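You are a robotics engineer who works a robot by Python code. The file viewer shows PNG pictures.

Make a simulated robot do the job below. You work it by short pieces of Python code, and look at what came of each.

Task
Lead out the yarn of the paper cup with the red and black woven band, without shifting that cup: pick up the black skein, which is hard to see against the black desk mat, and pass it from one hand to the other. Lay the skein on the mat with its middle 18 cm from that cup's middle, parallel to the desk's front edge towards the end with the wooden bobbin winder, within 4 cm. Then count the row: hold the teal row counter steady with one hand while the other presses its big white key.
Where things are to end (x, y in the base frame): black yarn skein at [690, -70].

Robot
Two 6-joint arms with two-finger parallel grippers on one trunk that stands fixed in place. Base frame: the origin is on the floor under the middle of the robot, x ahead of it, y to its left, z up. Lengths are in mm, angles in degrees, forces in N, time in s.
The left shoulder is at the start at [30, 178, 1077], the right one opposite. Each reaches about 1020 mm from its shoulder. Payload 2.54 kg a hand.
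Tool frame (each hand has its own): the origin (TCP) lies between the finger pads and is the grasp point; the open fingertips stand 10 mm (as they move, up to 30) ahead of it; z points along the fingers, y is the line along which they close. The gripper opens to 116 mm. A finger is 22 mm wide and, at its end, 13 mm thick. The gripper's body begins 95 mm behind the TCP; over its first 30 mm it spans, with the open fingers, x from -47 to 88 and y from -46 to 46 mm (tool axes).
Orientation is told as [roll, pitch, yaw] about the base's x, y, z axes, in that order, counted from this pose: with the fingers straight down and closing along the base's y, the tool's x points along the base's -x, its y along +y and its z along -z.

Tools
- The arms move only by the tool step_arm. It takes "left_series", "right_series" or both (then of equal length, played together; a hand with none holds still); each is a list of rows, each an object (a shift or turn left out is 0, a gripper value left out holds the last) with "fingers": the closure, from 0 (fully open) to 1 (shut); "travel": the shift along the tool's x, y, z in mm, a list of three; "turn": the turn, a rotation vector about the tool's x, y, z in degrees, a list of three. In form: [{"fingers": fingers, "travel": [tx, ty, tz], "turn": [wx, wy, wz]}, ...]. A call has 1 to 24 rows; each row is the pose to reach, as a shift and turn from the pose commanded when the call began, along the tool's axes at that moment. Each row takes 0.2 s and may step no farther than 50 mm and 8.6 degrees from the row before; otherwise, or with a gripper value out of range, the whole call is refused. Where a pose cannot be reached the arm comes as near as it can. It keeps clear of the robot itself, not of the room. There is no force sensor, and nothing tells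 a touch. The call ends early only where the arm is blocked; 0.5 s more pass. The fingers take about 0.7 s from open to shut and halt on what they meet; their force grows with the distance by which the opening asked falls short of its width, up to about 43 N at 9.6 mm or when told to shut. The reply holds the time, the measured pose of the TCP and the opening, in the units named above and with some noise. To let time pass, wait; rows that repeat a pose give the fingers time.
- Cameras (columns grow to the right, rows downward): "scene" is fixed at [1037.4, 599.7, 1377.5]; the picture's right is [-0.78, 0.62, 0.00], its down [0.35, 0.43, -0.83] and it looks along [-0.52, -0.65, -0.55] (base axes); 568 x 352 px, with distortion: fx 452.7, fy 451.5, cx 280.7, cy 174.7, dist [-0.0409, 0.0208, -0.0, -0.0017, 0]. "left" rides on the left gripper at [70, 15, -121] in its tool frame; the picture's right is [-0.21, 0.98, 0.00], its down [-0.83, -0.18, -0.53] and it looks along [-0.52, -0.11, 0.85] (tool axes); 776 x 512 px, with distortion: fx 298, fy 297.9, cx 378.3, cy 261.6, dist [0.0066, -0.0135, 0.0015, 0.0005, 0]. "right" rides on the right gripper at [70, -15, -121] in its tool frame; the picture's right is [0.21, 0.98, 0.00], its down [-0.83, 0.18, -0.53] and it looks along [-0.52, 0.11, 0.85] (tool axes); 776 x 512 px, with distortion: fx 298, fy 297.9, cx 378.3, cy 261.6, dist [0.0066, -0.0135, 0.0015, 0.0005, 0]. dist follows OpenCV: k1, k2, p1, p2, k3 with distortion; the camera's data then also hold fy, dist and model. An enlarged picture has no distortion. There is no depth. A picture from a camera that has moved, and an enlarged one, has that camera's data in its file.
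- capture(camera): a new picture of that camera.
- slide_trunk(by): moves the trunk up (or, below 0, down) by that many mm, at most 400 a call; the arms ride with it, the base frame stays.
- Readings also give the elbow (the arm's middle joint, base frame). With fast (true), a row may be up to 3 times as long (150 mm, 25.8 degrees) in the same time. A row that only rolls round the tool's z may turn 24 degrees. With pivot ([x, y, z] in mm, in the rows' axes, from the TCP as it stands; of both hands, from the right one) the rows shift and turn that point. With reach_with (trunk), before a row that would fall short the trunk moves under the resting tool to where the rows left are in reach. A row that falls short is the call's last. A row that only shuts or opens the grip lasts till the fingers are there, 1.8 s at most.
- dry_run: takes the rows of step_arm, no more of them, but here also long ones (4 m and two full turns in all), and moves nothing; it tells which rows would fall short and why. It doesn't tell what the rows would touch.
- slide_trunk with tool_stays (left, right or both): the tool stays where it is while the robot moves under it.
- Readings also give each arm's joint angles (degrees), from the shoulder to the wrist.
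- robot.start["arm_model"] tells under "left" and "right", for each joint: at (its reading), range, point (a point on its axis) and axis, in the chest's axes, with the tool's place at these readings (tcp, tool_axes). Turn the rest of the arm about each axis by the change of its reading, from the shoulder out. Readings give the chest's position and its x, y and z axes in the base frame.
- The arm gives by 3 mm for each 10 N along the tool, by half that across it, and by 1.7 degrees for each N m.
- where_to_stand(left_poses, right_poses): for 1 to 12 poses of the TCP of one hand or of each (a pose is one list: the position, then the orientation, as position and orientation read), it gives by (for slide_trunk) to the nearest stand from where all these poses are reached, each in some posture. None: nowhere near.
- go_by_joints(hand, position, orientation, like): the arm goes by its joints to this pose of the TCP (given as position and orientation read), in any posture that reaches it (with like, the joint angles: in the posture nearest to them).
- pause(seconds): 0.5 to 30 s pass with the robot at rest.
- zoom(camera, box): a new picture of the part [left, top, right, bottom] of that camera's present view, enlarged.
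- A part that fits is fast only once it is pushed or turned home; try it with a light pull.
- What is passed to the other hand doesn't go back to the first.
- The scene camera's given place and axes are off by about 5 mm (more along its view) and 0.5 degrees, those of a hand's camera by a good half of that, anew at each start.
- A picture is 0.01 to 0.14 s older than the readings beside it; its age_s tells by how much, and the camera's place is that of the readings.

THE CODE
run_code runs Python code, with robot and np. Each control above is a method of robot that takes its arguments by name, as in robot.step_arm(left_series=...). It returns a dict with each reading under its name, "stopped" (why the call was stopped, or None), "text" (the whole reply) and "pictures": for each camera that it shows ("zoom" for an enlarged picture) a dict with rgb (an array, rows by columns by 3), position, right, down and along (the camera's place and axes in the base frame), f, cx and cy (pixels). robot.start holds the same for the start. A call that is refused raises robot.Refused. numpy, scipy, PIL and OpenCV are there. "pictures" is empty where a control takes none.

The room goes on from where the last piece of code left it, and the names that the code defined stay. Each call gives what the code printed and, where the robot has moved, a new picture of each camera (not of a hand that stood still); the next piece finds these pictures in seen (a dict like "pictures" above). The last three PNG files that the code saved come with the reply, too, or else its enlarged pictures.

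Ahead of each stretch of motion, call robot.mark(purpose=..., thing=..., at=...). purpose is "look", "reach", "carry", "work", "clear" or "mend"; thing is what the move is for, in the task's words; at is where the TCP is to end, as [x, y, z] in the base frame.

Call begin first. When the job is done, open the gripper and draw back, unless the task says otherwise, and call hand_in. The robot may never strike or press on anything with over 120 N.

Request:
begin()

```text
The code runs in /workdir/runs/start0.
t: 0.0
left_position: [542.2, 236.9, 980.8]
left_orientation: [0.1, 0.1, 0.0]
left_gripper_width: 116.1
left_joint angles: [6.5, 23.0, 0.0, 122.4, 0.0, 89.9, -6.5]
left_elbow: [167.1, 191.7, 1406.5]
right_position: [320.5, -410.8, 976.3]
right_orientation: [0.0, 0.1, 0.0]
right_gripper_width: 116.0
right_joint angles: [38.8, 2.9, 0.0, 129.4, 0.0, 89.9, -38.8]
right_elbow: [44.8, -191.5, 1429.1]
trunk travel left (down, up): [-125.0, 415.0]
chest position: [2.3, -0.8, 1074.7]
chest axes: [[1.0, -0.0002, -0.0023], [0.0002, 1.0, 0.0004], [0.0023, -0.0004, 1.0]]
at 0 s; pictures: scene, right, left
```

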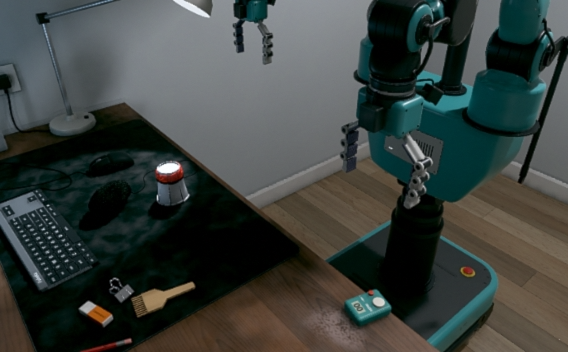

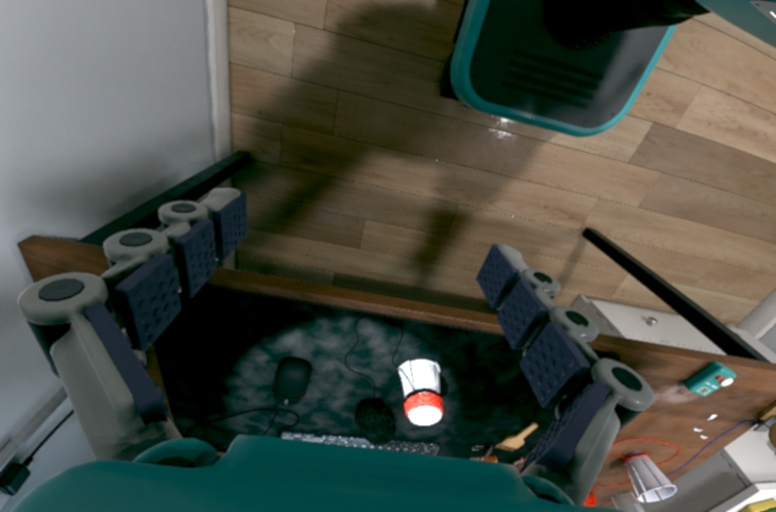

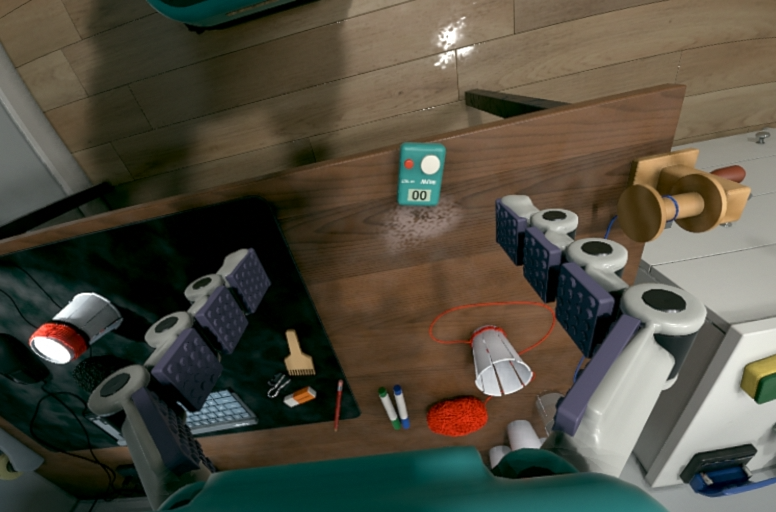

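```python
import numpy as np, cv2, json
from PIL import Image
s=robot.start
print({k:v for k,v in s.items() if k not in('pictures','text')})
for c,p in s['pictures'].items():
    print(c,{k:(v if k!='rgb' else v.shape) for k,v in p.items()})
def save(img,name,gamma=1.0,scale=1):
    a=(np.clip(img/255.,0,1)**gamma*255).astype(np.uint8)
    if scale!=1: a=cv2.resize(a,None,fx=scale,fy=scale,interpolation=cv2.INTER_CUBIC)
    Image.fromarray(a).save(name)
z1=robot.zoom(camera='scene',box=[60,130,230,250])
print({k:(v if k!='rgb' else v.shape) for k,v in z1['pictures']['zoom'].items()})
save(z1['pictures']['zoom']['rgb'],'a.png',0.5)
z2=robot.zoom(camera='right',box=[260,300,480,460])
save(z2['pictures']['zoom']['rgb'],'b.png',0.5)
save(s['pictures']['scene']['rgb'],'c.png',0.55,2)
```

```text
{'stopped': None, 't': 0.0, 'left_position': [542.2, 236.9, 980.8], 'left_orientation': [0.1, 0.1, 0.0], 'left_gripper_width': 116.1, 'left_joint angles': [6.5, 23.0, 0.0, 122.4, 0.0, 89.9, -6.5], 'left_elbow': [167.1, 191.7, 1406.5], 'right_position': [320.5, -410.8, 976.3], 'right_orientation': [0.0, 0.1, 0.0], 'right_gripper_width': 116.0, 'right_joint angles': [38.8, 2.9, 0.0, 129.4, 0.0, 89.9, -38.8], 'right_elbow': [44.8, -191.5, 1429.1], 'trunk travel left (down, up)': [-125.0, 415.0], 'chest position': [2.3, -0.8, 1074.7], 'chest axes': [[1.0, -0.0002, -0.0023], [0.0002, 1.0, 0.0004], [0.0023, -0.0004, 1.0]], 'arm_model': {'left': {'at': [6.49, 23.04, 0.0, 122.42, 0.01, 89.92, -6.5], 'range': [[-129.0, 129.0], [-52.0, 84.0], [0.0, 0.0], [28.0, 167.0], [-164.0, 164.0], [-115.0, 115.0], [-172.0, 172.0]], 'point': [[27.9, 178.5, -162.4], [27.5, 178.5, 1.3], [68.6, 183.2, 99.0], [164.3, 194.3, 327.0], [438.5, 225.3, 152.6], [537.8, 236.6, 152.9], [538.1, 236.6, 87.9]], 'axis': [[-0.0023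, 0.0004, 1.0], [0.0, 0.0, 0.0], [0.0, 0.0, 0.0], [0.0, 0.0, 0.0], [-0.9936, -0.113, -0.0022], [-0.113, 0.9936, -0.0007], [-0.0036, 0.0003, 1.0]], 'slides': [False, False, False, False, False, False, False], 'tcp': [538.7, 236.6, -92.1], 'tool_axes': [[-1.0, 0.0001, -0.0036], [0.0002, 1.0, -0.0003], [0.0036, -0.0003, -1.0]]}, 'right': {'at': [38.84, 2.94, 0.0, 129.38, 0.04, 89.93, -38.83], 'range': [[-129.0, 129.0], [-52.0, 84.0], [0.0, 0.0], [28.0, 167.0], [-164.0, 164.0], [-115.0, 115.0], [-172.0, 172.0]], 'point': [[27.9, -177.8, -162.3], [27.5, -177.8, 1.4], [31.5, -181.1, 107.4], [40.9, -189.0, 354.6], [237.9, -347.3, 148.0], [315.8, -410.0, 148.2], [316.0, -410.0, 83.2]], 'axis': [[0.0023, -0.0004, -1.0], [0.0, 0.0, 0.0], [0.0, 0.0, 0.0], [0.0, 0.0, 0.0], [0.779, -0.6271, 0.002], [0.6271, 0.7789, 0.0018], [0.0037, -0.0006, -1.0]], 'slides': [False, False, False, False, False, False, False], 'tcp': [316.7, -410.2, -96.8], 'tool_axes': [[-1.0, 0.0001, -0.0037], [0.0001, 1.0, -0.0006], [0.0037, -0.0006, -1.0]]}}}
scene {'position': array([1037.4,  599.7, 1377.5]), 'right': array([-0.7819,  0.6234,  0.    ]), 'down': array([ 0.3455,  0.4333, -0.8324]), 'along': array([-0.519 , -0.6508, -0.5542]), 'f': 452.7, 'cx': 280.7, 'cy': 174.7, 'fy': 451.5, 'dist': array([-0.0409,  0.0208, -0.    , -0.0017,  0.    ]), 'model': 'radial', 'age_s': 0.116, 'rgb': (352, 568, 3)}
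right {'position': array([ 251.6, -426.2, 1096.7]), 'right': array([-2.144e-01,  9.768e-01,  4.000e-04]), 'down': array([0.8264, 0.1812, 0.5332]), 'along': array([ 0.5206,  0.1147, -0.846 ]), 'f': 298.0, 'cx': 378.3, 'cy': 261.6, 'fy': 297.9, 'dist': array([ 0.0066, -0.0135,  0.0015,  0.0005,  0.    ]), 'model': 'radial', 'age_s': 0.043, 'rgb': (512, 776, 3)}
left {'position': array([ 472.9,  251.5, 1100.7]), 'right': array([2.133e-01, 9.770e-01, 7.000e-04]), 'down': array([ 0.8262, -0.1808,  0.5336]), 'along': array([ 0.5214, -0.1132, -0.8458]), 'f': 298.0, 'cx': 378.3, 'cy': 261.6, 'fy': 297.9, 'dist': array([ 0.0066, -0.0135,  0.0015,  0.0005,  0.    ]), 'model': 'radial', 'age_s': 0.028, 'rgb': (512, 776, 3)}
{'position': array([1037.4,  599.7, 1377.5]), 'right': array([-0.7819,  0.6234,  0.    ]), 'down': array([ 0.3455,  0.4333, -0.8324]), 'along': array([-0.519 , -0.6508, -0.5542]), 'f': 1310.9, 'cx': 679.1, 'cy': 130.7, 'age_s': 0.116, 'rgb': (351, 568, 3)}
at 0 s; pictures: a.png, b.png, c.png
```

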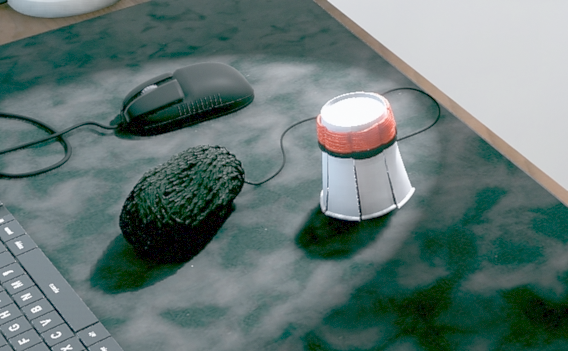

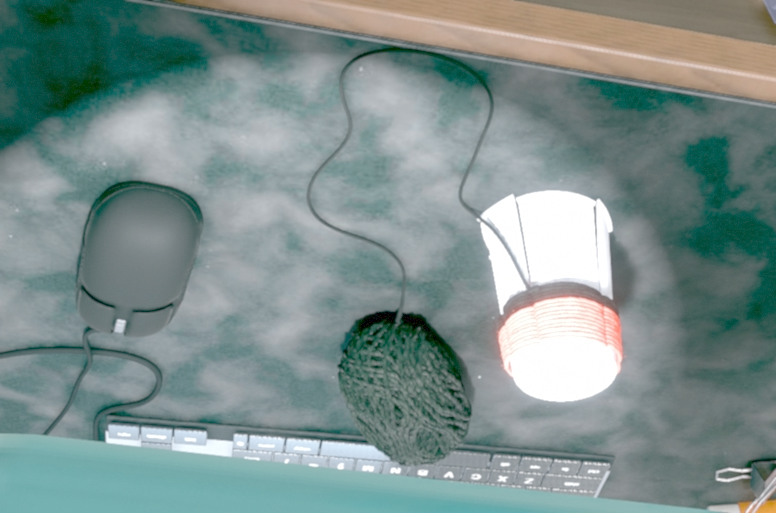

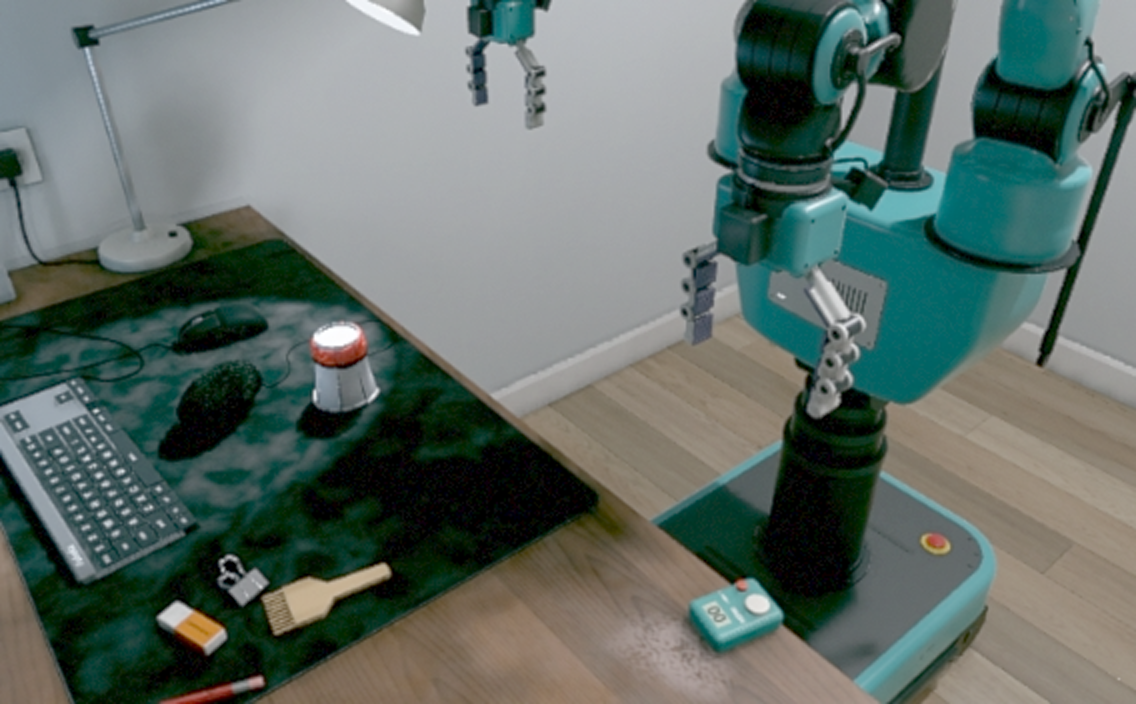

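```python
def ray(p,u,v):
    f=p['f'];fy=p.get('fy',f)
    if 'dist' in p and p['dist'] is not None:
        K=np.array([[f,0,p['cx']],[0,fy,p['cy']],[0,0,1.]])
        x,y=cv2.undistortPoints(np.array([[[u,v]]],float),K,np.array(p['dist'],float))[0,0]
    else: x,y=(u-p['cx'])/f,(v-p['cy'])/fy
    d=np.array(p['along'])+x*np.array(p['right'])+y*np.array(p['down'])
    return np.array(p['position'],float),d/np.linalg.norm(d)
def onz(p,u,v,z):
    o,d=ray(p,u,v);return o+d*(z-o[2])/d[2]
def tri(*obs):
    A=np.zeros((3,3));b=np.zeros(3);rs=[]
    for p,u,v in obs:
        o,d=ray(p,u,v);M=np.eye(3)-np.outer(d,d);A+=M;b+=M@o;rs.append((o,M))
    X=np.linalg.solve(A,b)
    return X.round(1),[round(float(np.linalg.norm(M@(X-o))),1) for o,M in rs]
def proj(p,X):
    X=np.array(X,float)-p['position']
    c=np.array([X@p['right'],X@p['down'],X@p['along']])
    f=p['f'];fy=p.get('fy',f)
    K=np.array([[f,0,p['cx']],[0,fy,p['cy']],[0,0,1.]])
    d=np.array(p['dist'],float) if p.get('dist') is not None else np.zeros(5)
    return cv2.projectPoints(c.reshape(1,1,3),np.zeros(3),np.zeros(3),K,d)[0].ravel()
Z1=z1['pictures']['zoom'];Z2=z2['pictures']['zoom']
S0=s['pictures']
print('cup top',tri((Z1,354,110),(Z2,566,367)))
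print('skein',tri((Z1,182,203),(Z2,405,388)))
print('yarn at skein',tri((Z1,244,181),(Z2,398,322)))
print('wheel',tri((Z1,149,90),(Z2,120,326)))
Z3=robot.zoom(camera='scene',box=[320,270,415,335])['pictures']['zoom']
Z4=robot.zoom(camera='left',box=[355,130,485,216])['pictures']['zoom']
Z5=robot.zoom(camera='right',box=[645,335,775,421])['pictures']['zoom']
save(Z3['rgb'],'a.png',0.8);save(Z4['rgb'],'b.png',0.8);save(Z5['rgb'],'c.png',0.8)
```

```text
cup top (array([ 694.6, -247.8,  815.4]), [2.6, 2.6])
skein (array([ 828.2, -302.2,  756.1]), [5.3, 5.3])
yarn at skein (array([ 774. , -316.8,  746.1]), [7.1, 7.1])
wheel (array([ 789.2, -479.1,  761.9]), [6.1, 6.1])
at 0 s; pictures: a.png, b.png, c.png
```

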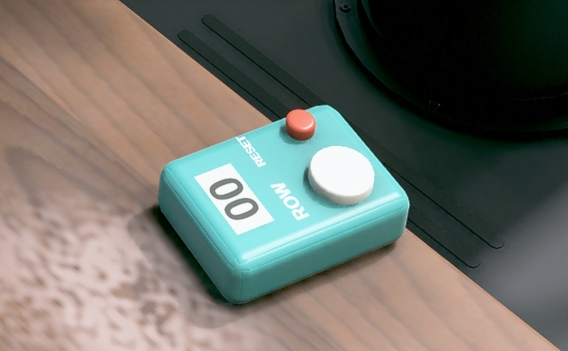

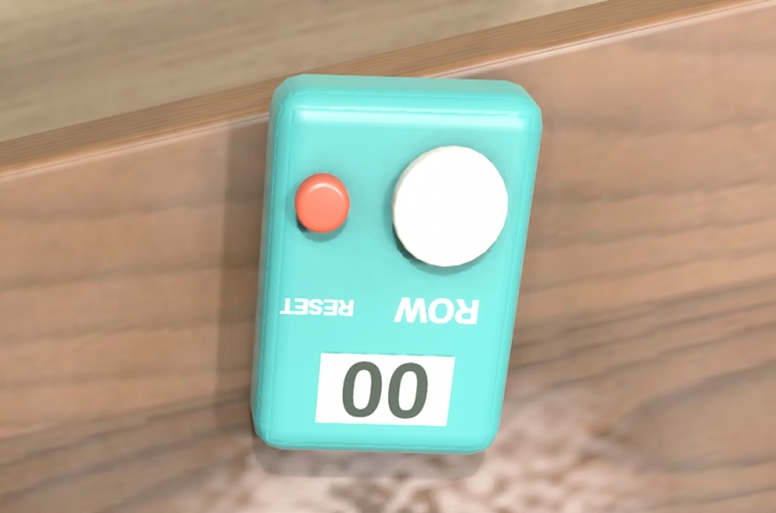

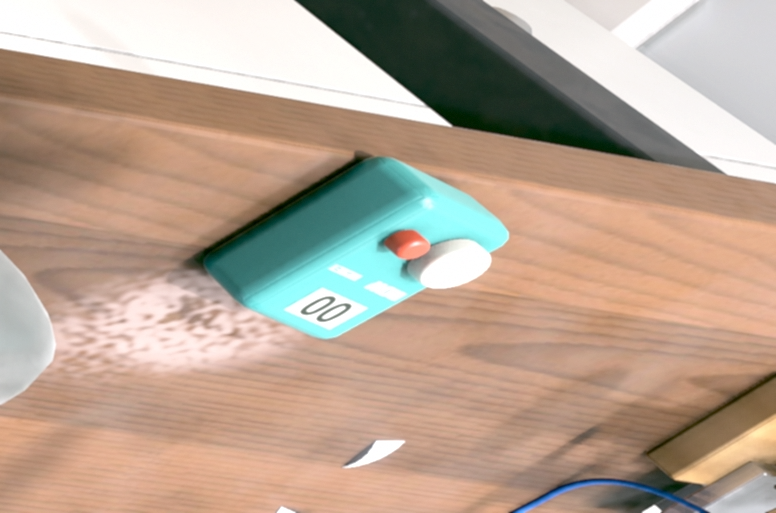

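```python
print('white',tri((Z3,342,170),(Z4,451,206),(Z5,453,265)))
print('white',tri((Z3,342,170),(Z4,451,206)))
print('red',tri((Z3,301,120),(Z4,323,204),(Z5,411,246)))
print('red',tri((Z3,301,120),(Z4,323,204)))
for n,a,b,c in [('d1',(231,164),(321,353),(321,288)),('d2',(273,220),(454,356),(366,307)),('d3',(238,235),(446,426),(329,329)),('d4',(195,177),(316,422),(285,310))]:
    print(n,tri((Z3,*a),(Z4,*b)),tri((Z3,*a),(Z4,*b),(Z5,*c)))
Z6=robot.zoom(camera='left',box=[10,250,190,420])['pictures']['zoom']
Z7=robot.zoom(camera='scene',box=[70,160,165,240])['pictures']['zoom']
Z8=robot.zoom(camera='right',box=[330,380,430,450])['pictures']['zoom']
save(Z6['rgb'],'a.png',0.5);save(Z7['rgb'],'b.png',0.5,2);save(Z8['rgb'],'c.png',0.5)
```

```text
white (array([571.8, 292. , 760.8]), [2.8, 2.7, 2.8])
white (array([571.1, 290.7, 755.4]), [0.5, 0.5])
red (array([566.2, 268.8, 760.8]), [3.0, 2.9, 2.9])
red (array([565.4, 267.3, 755. ]), [0.1, 0.1])
d1 (array([595.2, 262.9, 751.1]), [0.6, 0.6]) (array([595.9, 264.6, 757. ]), [2.9, 3.3, 3.0])
d2 (array([601.7, 288.4, 751.7]), [0.1, 0.1]) (array([602.2, 289.7, 757. ]), [2.6, 2.8, 2.8])
d3 (array([615.6, 285.4, 752.4]), [0.3, 0.3]) (array([616. , 286.6, 757.3]), [2.5, 2.8, 2.7])
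d4 (array([609.1, 259.6, 751.9]), [0.7, 0.7]) (array([609.5, 261.3, 757.5]), [2.9, 3.1, 3.0])
at 0 s; pictures: a.png, b.png, c.png
```

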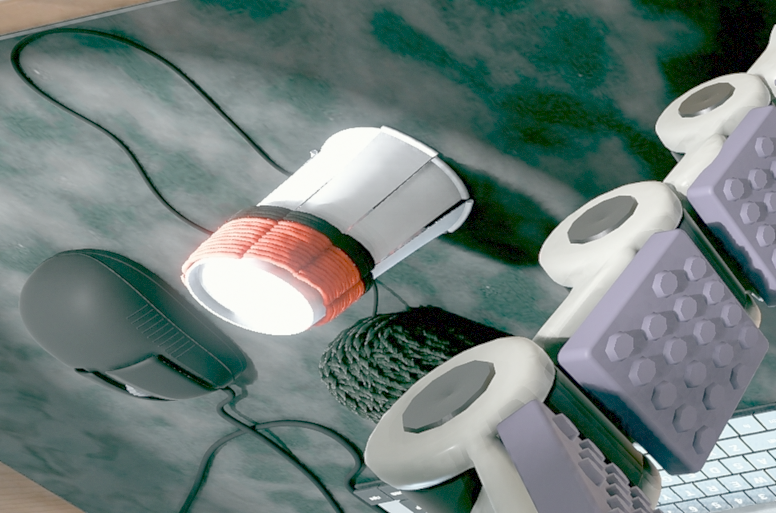

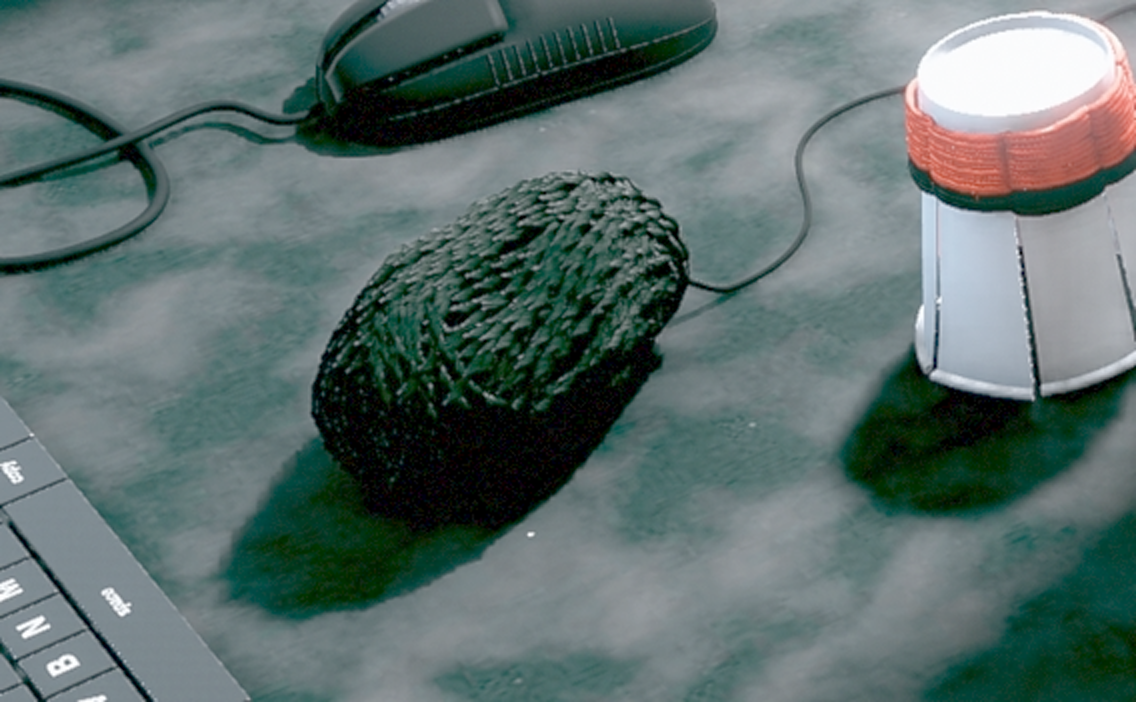

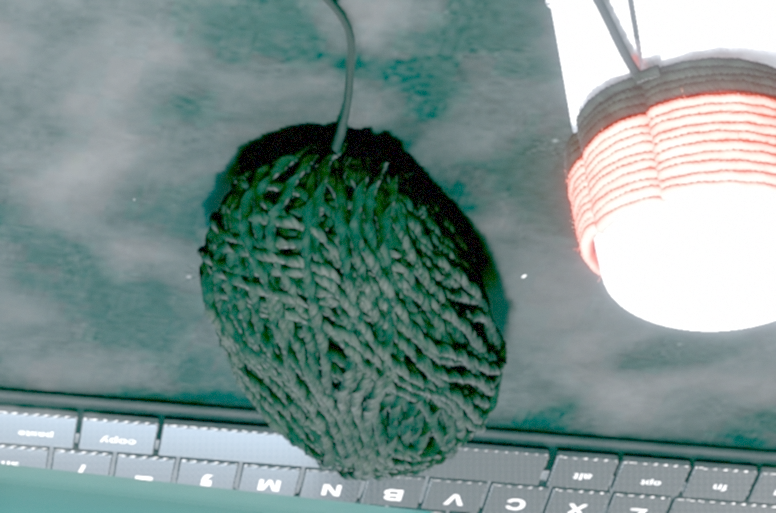

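```python
print('speck',tri((Z7,265,267),(Z8,524,276)))
print('B key',tri((Z7,31,331),(Z8,393,495)))
print('cup top',tri((Z1,354,110),(Z2,566,367),(Z6,255,295)))
print('wheel',tri((Z1,149,90),(Z2,120,326),(Z6,133,390)))
print('yarn at skein',tri((Z7,345,141),(Z8,338,151)))
Za=robot.zoom(camera='scene',box=[60,260,220,352])['pictures']['zoom']
Zb=robot.zoom(camera='left',box=[230,310,380,440])['pictures']['zoom']
Zc=robot.zoom(camera='right',box=[450,400,560,475])['pictures']['zoom']
save(Za['rgb'],'a.png',0.6);save(Zb['rgb'],'b.png',0.6);save(Zc['rgb'],'c.png',0.6)
```

```text
speck (array([ 844.9, -248.8,  733.8]), [4.1, 4.1])
B key (array([ 954.8, -262.8,  742.2]), [4.9, 4.9])
cup top (array([ 690.2, -251.9,  818.4]), [7.1, 1.9, 6.4])
wheel (array([ 784.9, -481.1,  766.3]), [10.6, 3.7, 8.2])
yarn at skein (array([ 773.8, -316.2,  745.9]), [7.6, 7.6])
at 0 s; pictures: a.png, b.png, c.png
```

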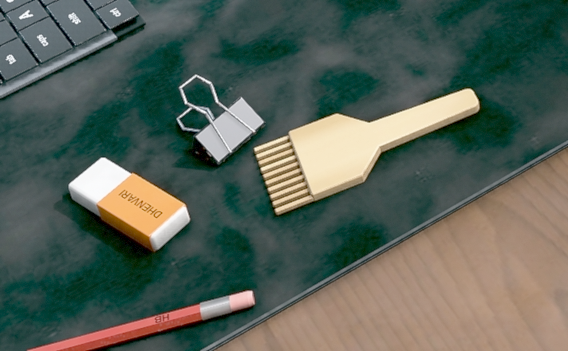

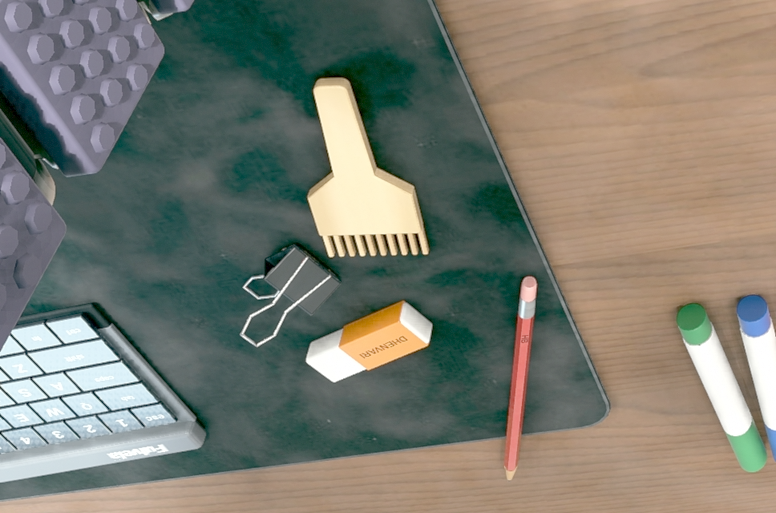

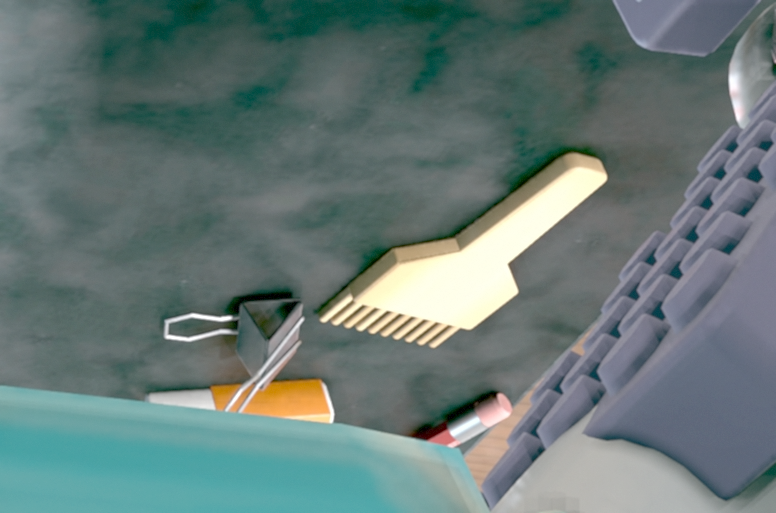

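```python
from scipy.optimize import least_squares
from scipy.spatial.transform import Rotation as Rot
pts={
'c1':[('s',Za,290,132),('l',Zb,320,236),('r',Zc,355,297)],
'c2':[('s',Za,313,198),('l',Zb,423,232),('r',Zc,471,329)],
'c3':[('s',Za,340,114),('l',Zb,308,199),('r',Zc,398,262)],
'c4':[('s',Za,365,181),('l',Zb,415,188),('r',Zc,518,293)],
'c5':[('s',Za,370,123),('l',Zb,335,176),('r',Zc,459,251)],
'c6':[('s',Za,382,148),('l',Zb,376,172),('r',Zc,509,264)],
'pen':[('s',Za,253,297),('l',Zb,529,279),('r',Zc,504,404)],
'speck':[('s',Z7,265,267),('r',Z8,524,276)],
'B':[('s',Z7,31,331),('r',Z8,393,495)],
'cup':[('s',Z1,354,108),('r',Z2,566,367),('l',Z6,255,295)],
'wheel':[('s',Z1,149,90),('r',Z2,120,326),('l',Z6,133,390)],
'white':[('s',Z3,342,170),('l',Z4,451,206),('r',Z5,453,265)],
'red':[('s',Z3,301,120),('l',Z4,323,204),('r',Z5,411,246)],
'd1':[('s',Z3,231,164),('l',Z4,321,353),('r',Z5,321,288)],
'd2':[('s',Z3,273,220),('l',Z4,454,356),('r',Z5,366,307)],
'd3':[('s',Z3,238,235),('l',Z4,446,426),('r',Z5,329,329)],
'd4':[('s',Z3,195,177),('l',Z4,316,422),('r',Z5,285,310)],
}
def adj(p,d):
    # d: rotation vector (deg, in camera axes) and shift (camera axes)
    M=np.array([p['right'],p['down'],p['along']]).T
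    M2=M@Rot.from_rotvec(np.radians(d[:3])).as_matrix()
    q=dict(p);q['position']=np.array(p['position'])+M@d[3:]
    q['right'],q['down'],q['along']=M2.T
    return q
def bundle(pts,sig=0.35):
    names=list(pts)
    X0=np.array([tri(*[o[1:] for o in pts[n]])[0] for n in names])
    idx={'s':0,'l':1,'r':2}
    pri=np.array([[.4,.4,.4,4,4,8],[.25,.25,.25,2,2,3],[.25,.25,.25,2,2,3]])
    def res(x):
        D=x[:18].reshape(3,6);X=x[18:].reshape(-1,3);r=list((D/pri).ravel())
        for i,n in enumerate(names):
            for c,p,u,v in pts[n]:
                o,d=ray(adj(p,D[idx[c]]),u,v)
                e=(X[i]-o);dist=np.linalg.norm(e);e=e-d*(e@d)
                r+=list(e/(0.3+dist/1500))
        return np.array(r)
    o=least_squares(res,np.r_[np.zeros(18),X0.ravel()],loss='soft_l1',f_scale=2)
    D=o.x[:18].reshape(3,6)
    return {c:D[i] for c,i in idx.items()},dict(zip(names,o.x[18:].reshape(-1,3))),o
D,XX,o=bundle(pts)
np.set_printoptions(precision=2,suppress=True)
print(D,o.cost)
for n in XX: print(n,XX[n])
```

```text
{'s': array([ 0.45,  0.15,  0.34,  0.49, -2.59, -6.2 ]), 'l': array([ 0.05,  0.09,  0.09, -0.27, -0.16,  0.92]), 'r': array([ 0.09,  0.01, -0.14,  0.21, -0.03,  0.73])} 14.558604614286773
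c1 [881.18  -5.27 745.62]
c2 [890.33  41.29 745.07]
c3 [856.07  -1.1  745.7 ]
c4 [864.55  46.06 743.29]
c5 [845.94  15.24 745.12]
c6 [848.34  33.81 744.93]
pen [937.01  77.61 743.49]
speck [ 837.33 -252.93  740.25]
B [ 947.83 -266.35  748.22]
cup [ 685.71 -252.85  822.28]
wheel [ 780.07 -480.23  771.68]
white [568.78 290.46 762.71]
red [563.16 267.3  762.92]
d1 [592.65 262.72 759.06]
d2 [599.01 287.99 758.81]
d3 [612.77 284.78 759.16]
d4 [606.21 259.43 759.5 ]
at 0 s; pictures: none, as the robot has not moved
```

```python
A7=adj(Z7,D['s']);A8=adj(Z8,D['r']);A2=adj(Z2,D['r']);A6=adj(Z6,D['l'])
sil7=np.array([(312,400),(325,345),(355,300),(390,257),(440,228),(490,195),(550,173),(600,173),(635,185),(670,220),(689,265),(680,305),(655,340),(330,455),(365,490)])/2
sil8=np.array([(200,260),(205,300),(225,350),(255,405),(295,450),(335,473),(390,478),(440,464),(480,425),(502,380),(503,340),(485,290),(215,210),(238,170)])
def sk_res(x,obs,pw=2):
    c=x[:3];a,b,h,yaw=x[3:7]
    R=Rot.from_euler('z',yaw,degrees=True).as_matrix()
    r=[]
    for p,sil in obs:
        for u,v in sil:
            o,d=ray(p,u,v)
            t=np.linspace(-70,70,141)+(c-o)@d
            P=((o+t[:,None]*d-c)@R)
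            q=(np.abs(P[:,0]/a)**pw+((P[:,1]/b)**2+(P[:,2]/h)**2)**(pw/2))**(1/pw)
            r.append((q.min()-1)*35)
    r.append((c[2]-h-739.5)*0.5)
    return np.array(r)
for pw in(2,2.5,3):
    f=least_squares(sk_res,[820,-305,768,55,35,30,20],args=([(A7,sil7),(A8,sil8)],pw))
    print(pw,f.x,f.cost)
print('yarn',tri((A7,345,141),(A8,338,151)))
def top(p,z,x0=500,x1=1050,y0=-650,y1=650,sc=1):
    xs=np.arange(x1,x0,-1/sc);ys=np.arange(y1,y0,-1/sc)
    X,Y=np.meshgrid(xs,ys,indexing='ij');P=np.stack([X,Y,np.full_like(X,z)],-1)-p['position']
    c=np.stack([P@p['right'],P@p['down'],P@p['along']],-1)
    x=c[...,0]/c[...,2];y=c[...,1]/c[...,2]
    if p.get('dist') is not None:
        k1,k2,p1,p2,k3=p['dist'];r2=x*x+y*y;k=1+k1*r2+k2*r2**2
        x,y=x*k+2*p1*x*y+p2*(r2+2*x*x),y*k+p1*(r2+2*y*y)+2*p2*x*y
    u=(x*p['f']+p['cx']).astype(np.float32);v=(y*p.get('fy',p['f'])+p['cy']).astype(np.float32)
    im=cv2.remap(p['rgb'],u,v,cv2.INTER_CUBIC)
    im=(np.clip(im/255.,0,1)**0.55*255).astype(np.uint8)
    st=100 if sc<2 else 20
    for x in range(int(np.ceil(x0/st))*st,int(x1),st):
        cv2.line(im,(0,int((x1-x)*sc)),(8,int((x1-x)*sc)),(255,255,0));cv2.putText(im,str(x),(10,int((x1-x)*sc)+4),0,0.35,(255,255,0))
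        for y in range(int(np.ceil(y0/st))*st,int(y1),st): cv2.circle(im,(int((y1-y)*sc),int((x1-x)*sc)),1,(255,255,0),-1)
    for y in range(int(np.ceil(y0/st))*st,int(y1),st): cv2.putText(im,str(y),(int((y1-y)*sc)-12,12),0,0.35,(255,255,0))
    return im
Image.fromarray(top(adj(S0['scene'],D['s']),739)).save('a.png')
Image.fromarray(top(adj(S0['left'],D['l']),737,y1=750,y0=-550)).save('b.png')
Image.fromarray(top(A2,739,540,980,-560,-120,2)).save('c.png')
```

```text
2 [ 818.21 -305.97  767.36   61.99   35.98   29.88   31.5 ] 13.756735786867916
2.5 [ 818.39 -306.18  767.19   57.36   34.97   28.93   30.74] 9.89456716158038
3 [ 818.5  -306.33  767.04   54.21   34.38   28.47   30.38] 11.323980813540865
yarn (array([ 765.6, -319.7,  753.4]), [3.6, 3.6])
at 0 s; pictures: a.png, b.png, c.png
```

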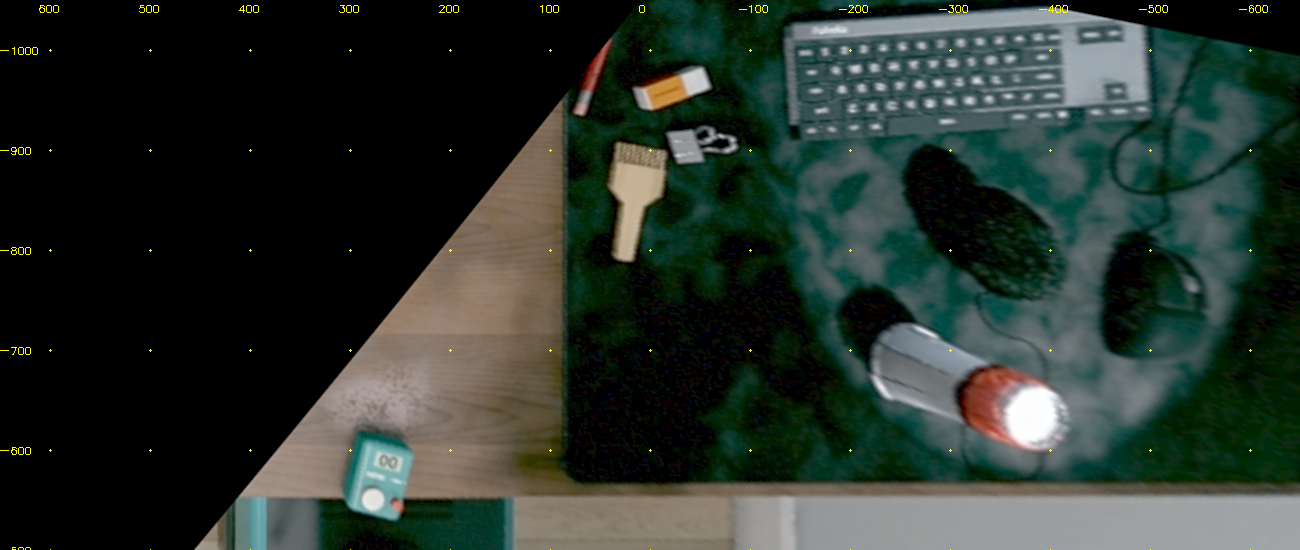

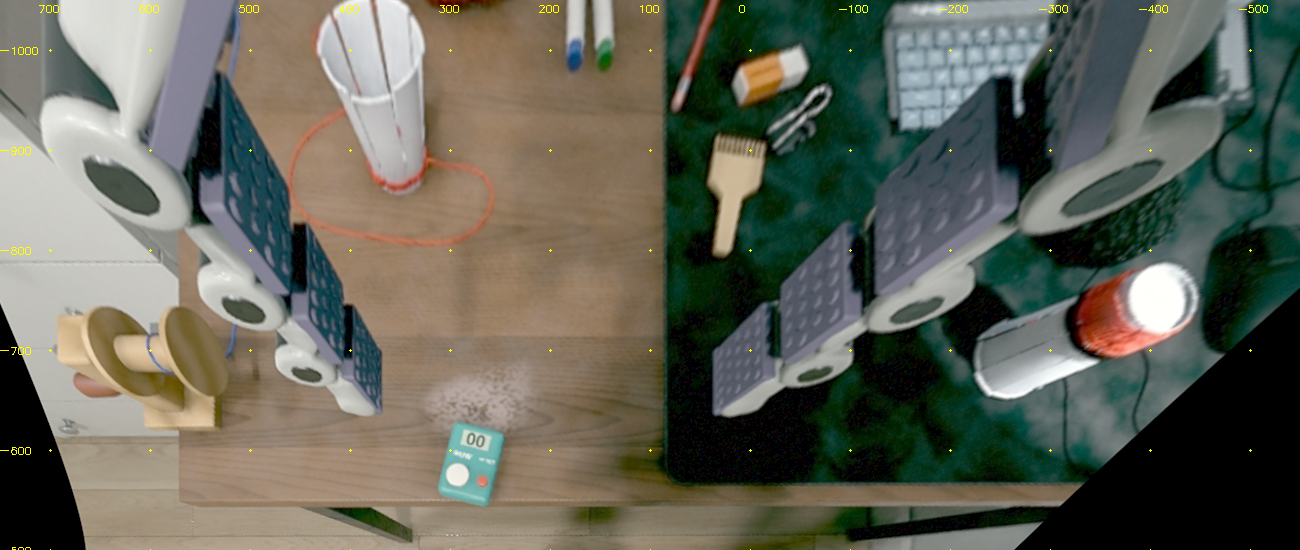

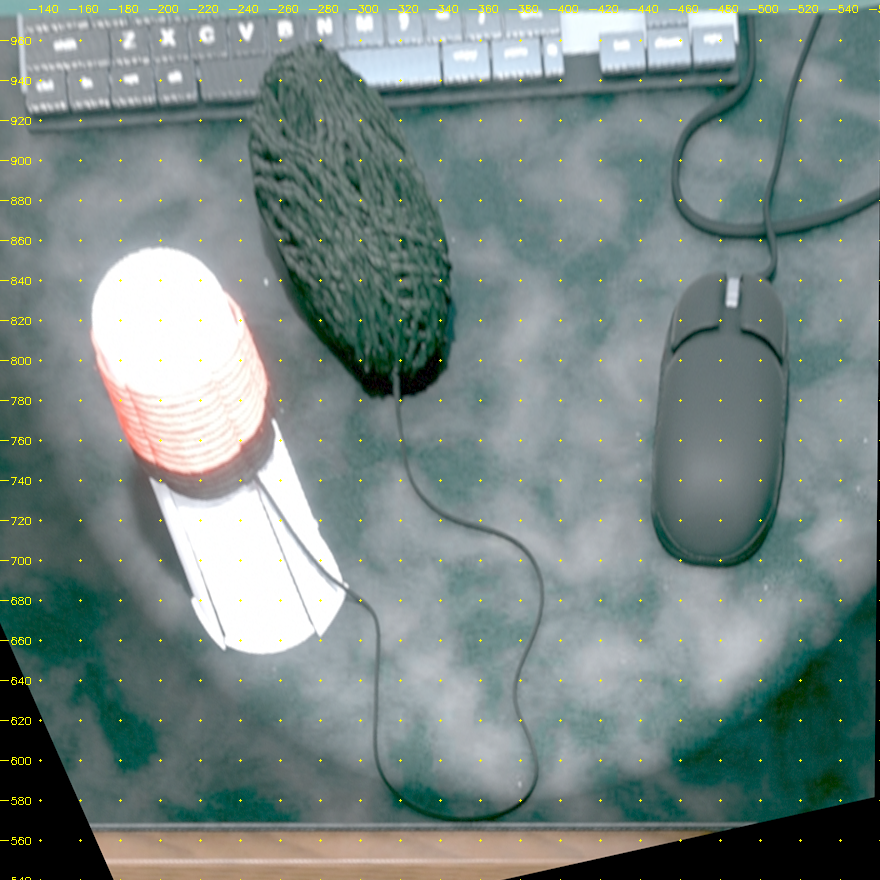

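```python
Zd=robot.zoom(camera='scene',box=[130,0,290,100])['pictures']['zoom']
Ze=robot.zoom(camera='scene',box=[0,0,230,145])['pictures']['zoom']
Zf=robot.zoom(camera='scene',box=[290,60,490,220])['pictures']['zoom']
save(Zd['rgb'],'a.png',0.8,2);save(Ze['rgb'],'b.png',0.6,2);save(Zf['rgb'],'c.png',0.6,2)
for Z in (Zd,Ze,Zf): print(Z['rgb'].shape,Z['f'],Z['cx'],Z['cy'])
```

```text
(351, 568, 3) 1564.2 529.6 610.0
(351, 568, 3) 1074.4 681.3 421.5
(351, 568, 3) 979.7 44.4 251.6
at 0 s; pictures: a.png, b.png, c.png
```

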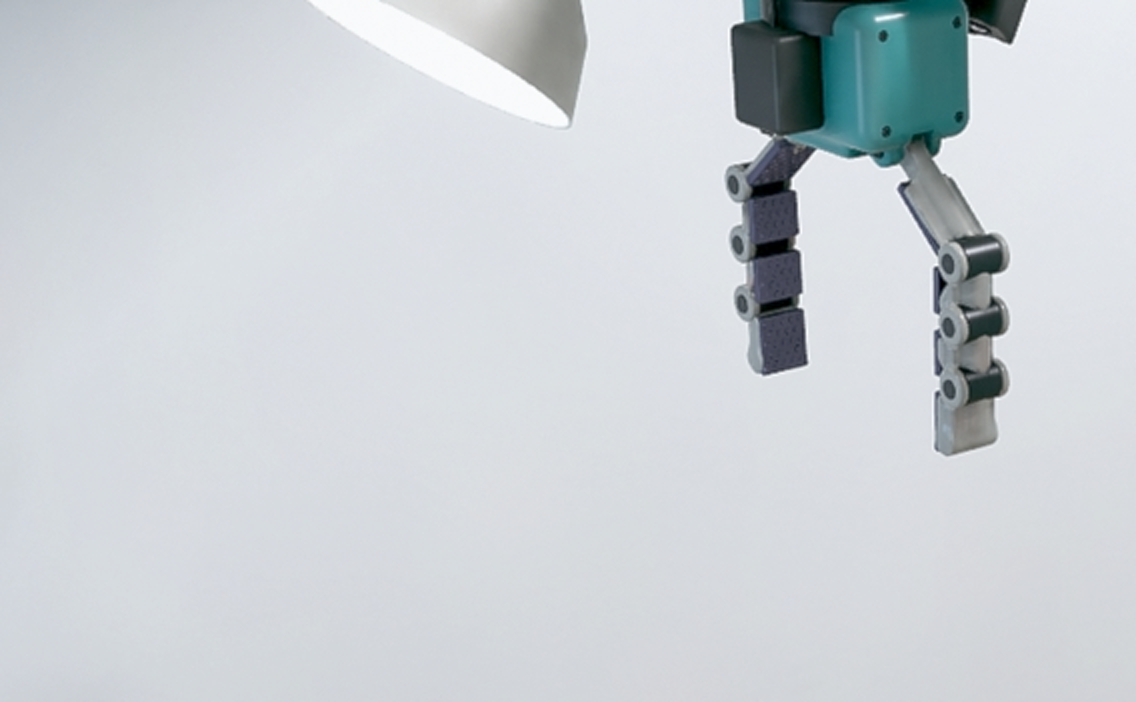

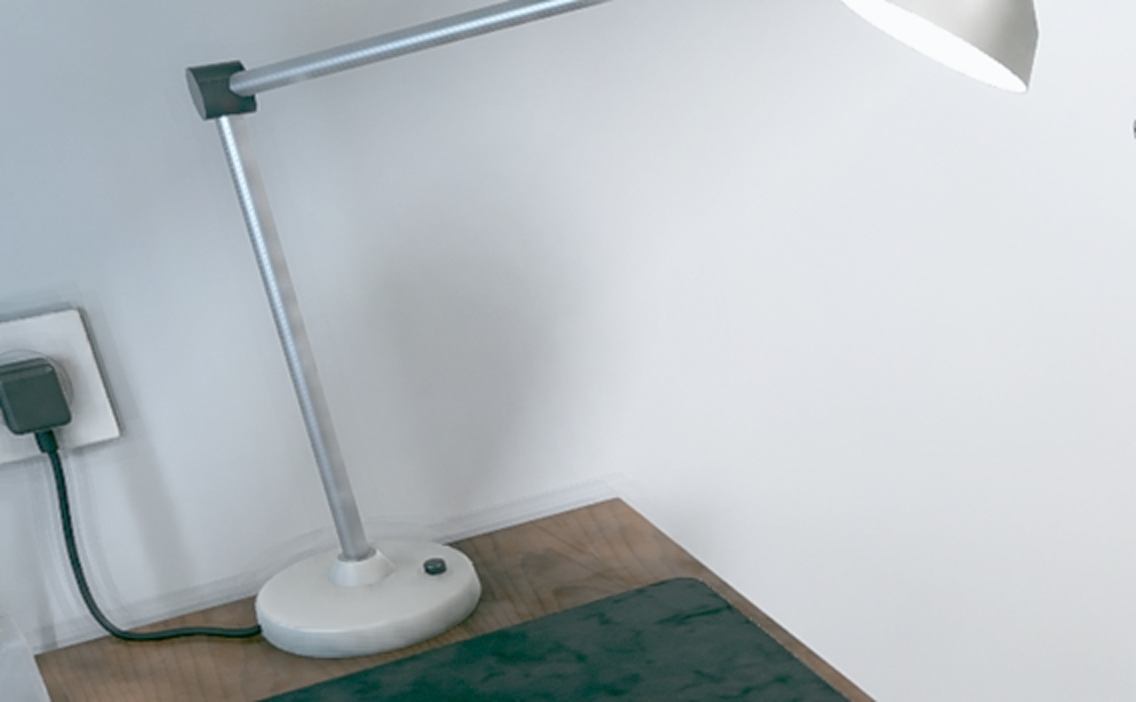

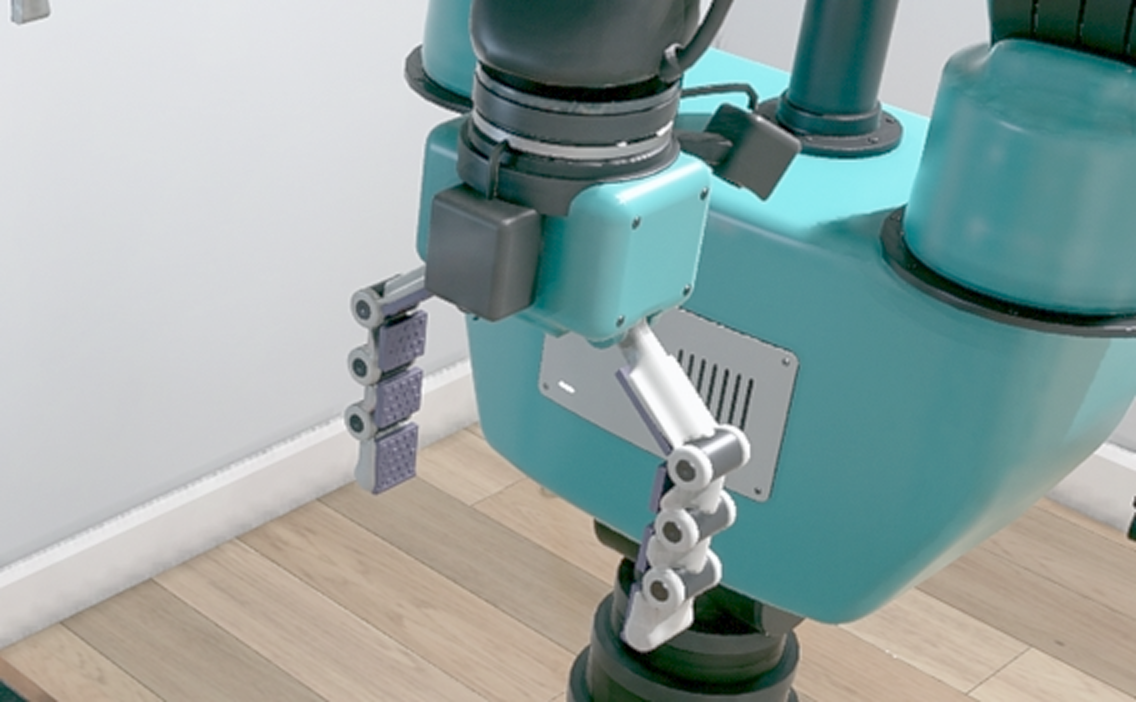

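```python
Ad=adj(Zd,D['s']);Ae=adj(Ze,D['s']);A1=adj(Z1,D['s']);AS=adj(S0['scene'],D['s'])
print('base',onz(Ae,184,300,750),'pole foot',onz(Ae,178,280,775), 'corner',onz(Ae,310,249,737))
o,d=ray(Ad,220,25)
for t in range(900,1500,50): print(t,o+t*d)
for uv in[(308/2,0),(570/2,127/2),(587/2,40/2)]:
    o2,d2=ray(Ad,*uv);print(uv,o2+1100*d2,o2+1250*d2)
# cup shadow outline
for uv in[(921,345),(880,385),(843,440),(845,470),(880,500),(950,515),(1020,500),(1080,450),(1120,395)]:
    print(onz(A7,uv[0]/2,uv[1]/2,739.5))
Zg=robot.zoom(camera='right',box=[150,270,540,512])['pictures']['zoom']
Zh=robot.zoom(camera='scene',box=[0,110,280,290])['pictures']['zoom']
Image.fromarray(top(adj(Zg,D['r']),739.5,500,1100,-800,0,1.4)).save('a.png')
Image.fromarray(top(adj(Zh,D['s']),739.5,500,1100,-800,0,1.4)).save('b.png')
```

```text
base [ 755.26 -786.82  750.  ] pole foot [ 753.79 -795.61  775.  ] corner [ 552.92 -866.78  737.  ]
900 [ 625.64 -172.46 1189.05]
950 [ 602.66 -215.54 1178.27]
1000 [ 579.67 -258.61 1167.49]
1050 [ 556.69 -301.69 1156.71]
1100 [ 533.71 -344.77 1145.94]
1150 [ 510.73 -387.84 1135.16]
1200 [ 487.74 -430.92 1124.38]
1250 [ 464.76 -473.99 1113.6 ]
1300 [ 441.78 -517.07 1102.82]
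1350 [ 418.79 -560.15 1092.04]
1400 [ 395.81 -603.22 1081.26]
1450 [ 372.83 -646.3  1070.48]
(154.0, 0) [ 567.48 -365.94 1162.49] [ 503.14 -498.06 1132.4 ]
(285.0, 63.5) [ 502.11 -320.58 1121.29] [ 428.85 -446.51 1085.59]
(293.5, 20.0) [ 492.28 -321.76 1147.07] [ 417.68 -447.85 1114.89]
[ 721.5  -265.82  739.5 ]
[ 738.42 -255.98  739.5 ]
[ 756.9  -239.61  739.5 ]
[ 762.14 -227.24  739.5 ]
[ 760.57 -209.67  739.5 ]
[ 749.2  -192.39  739.5 ]
[ 732.16 -186.55  739.5 ]
[ 709.87 -195.75  739.5 ]
[ 689.92 -210.69  739.5 ]
at 0 s; pictures: a.png, b.png
```

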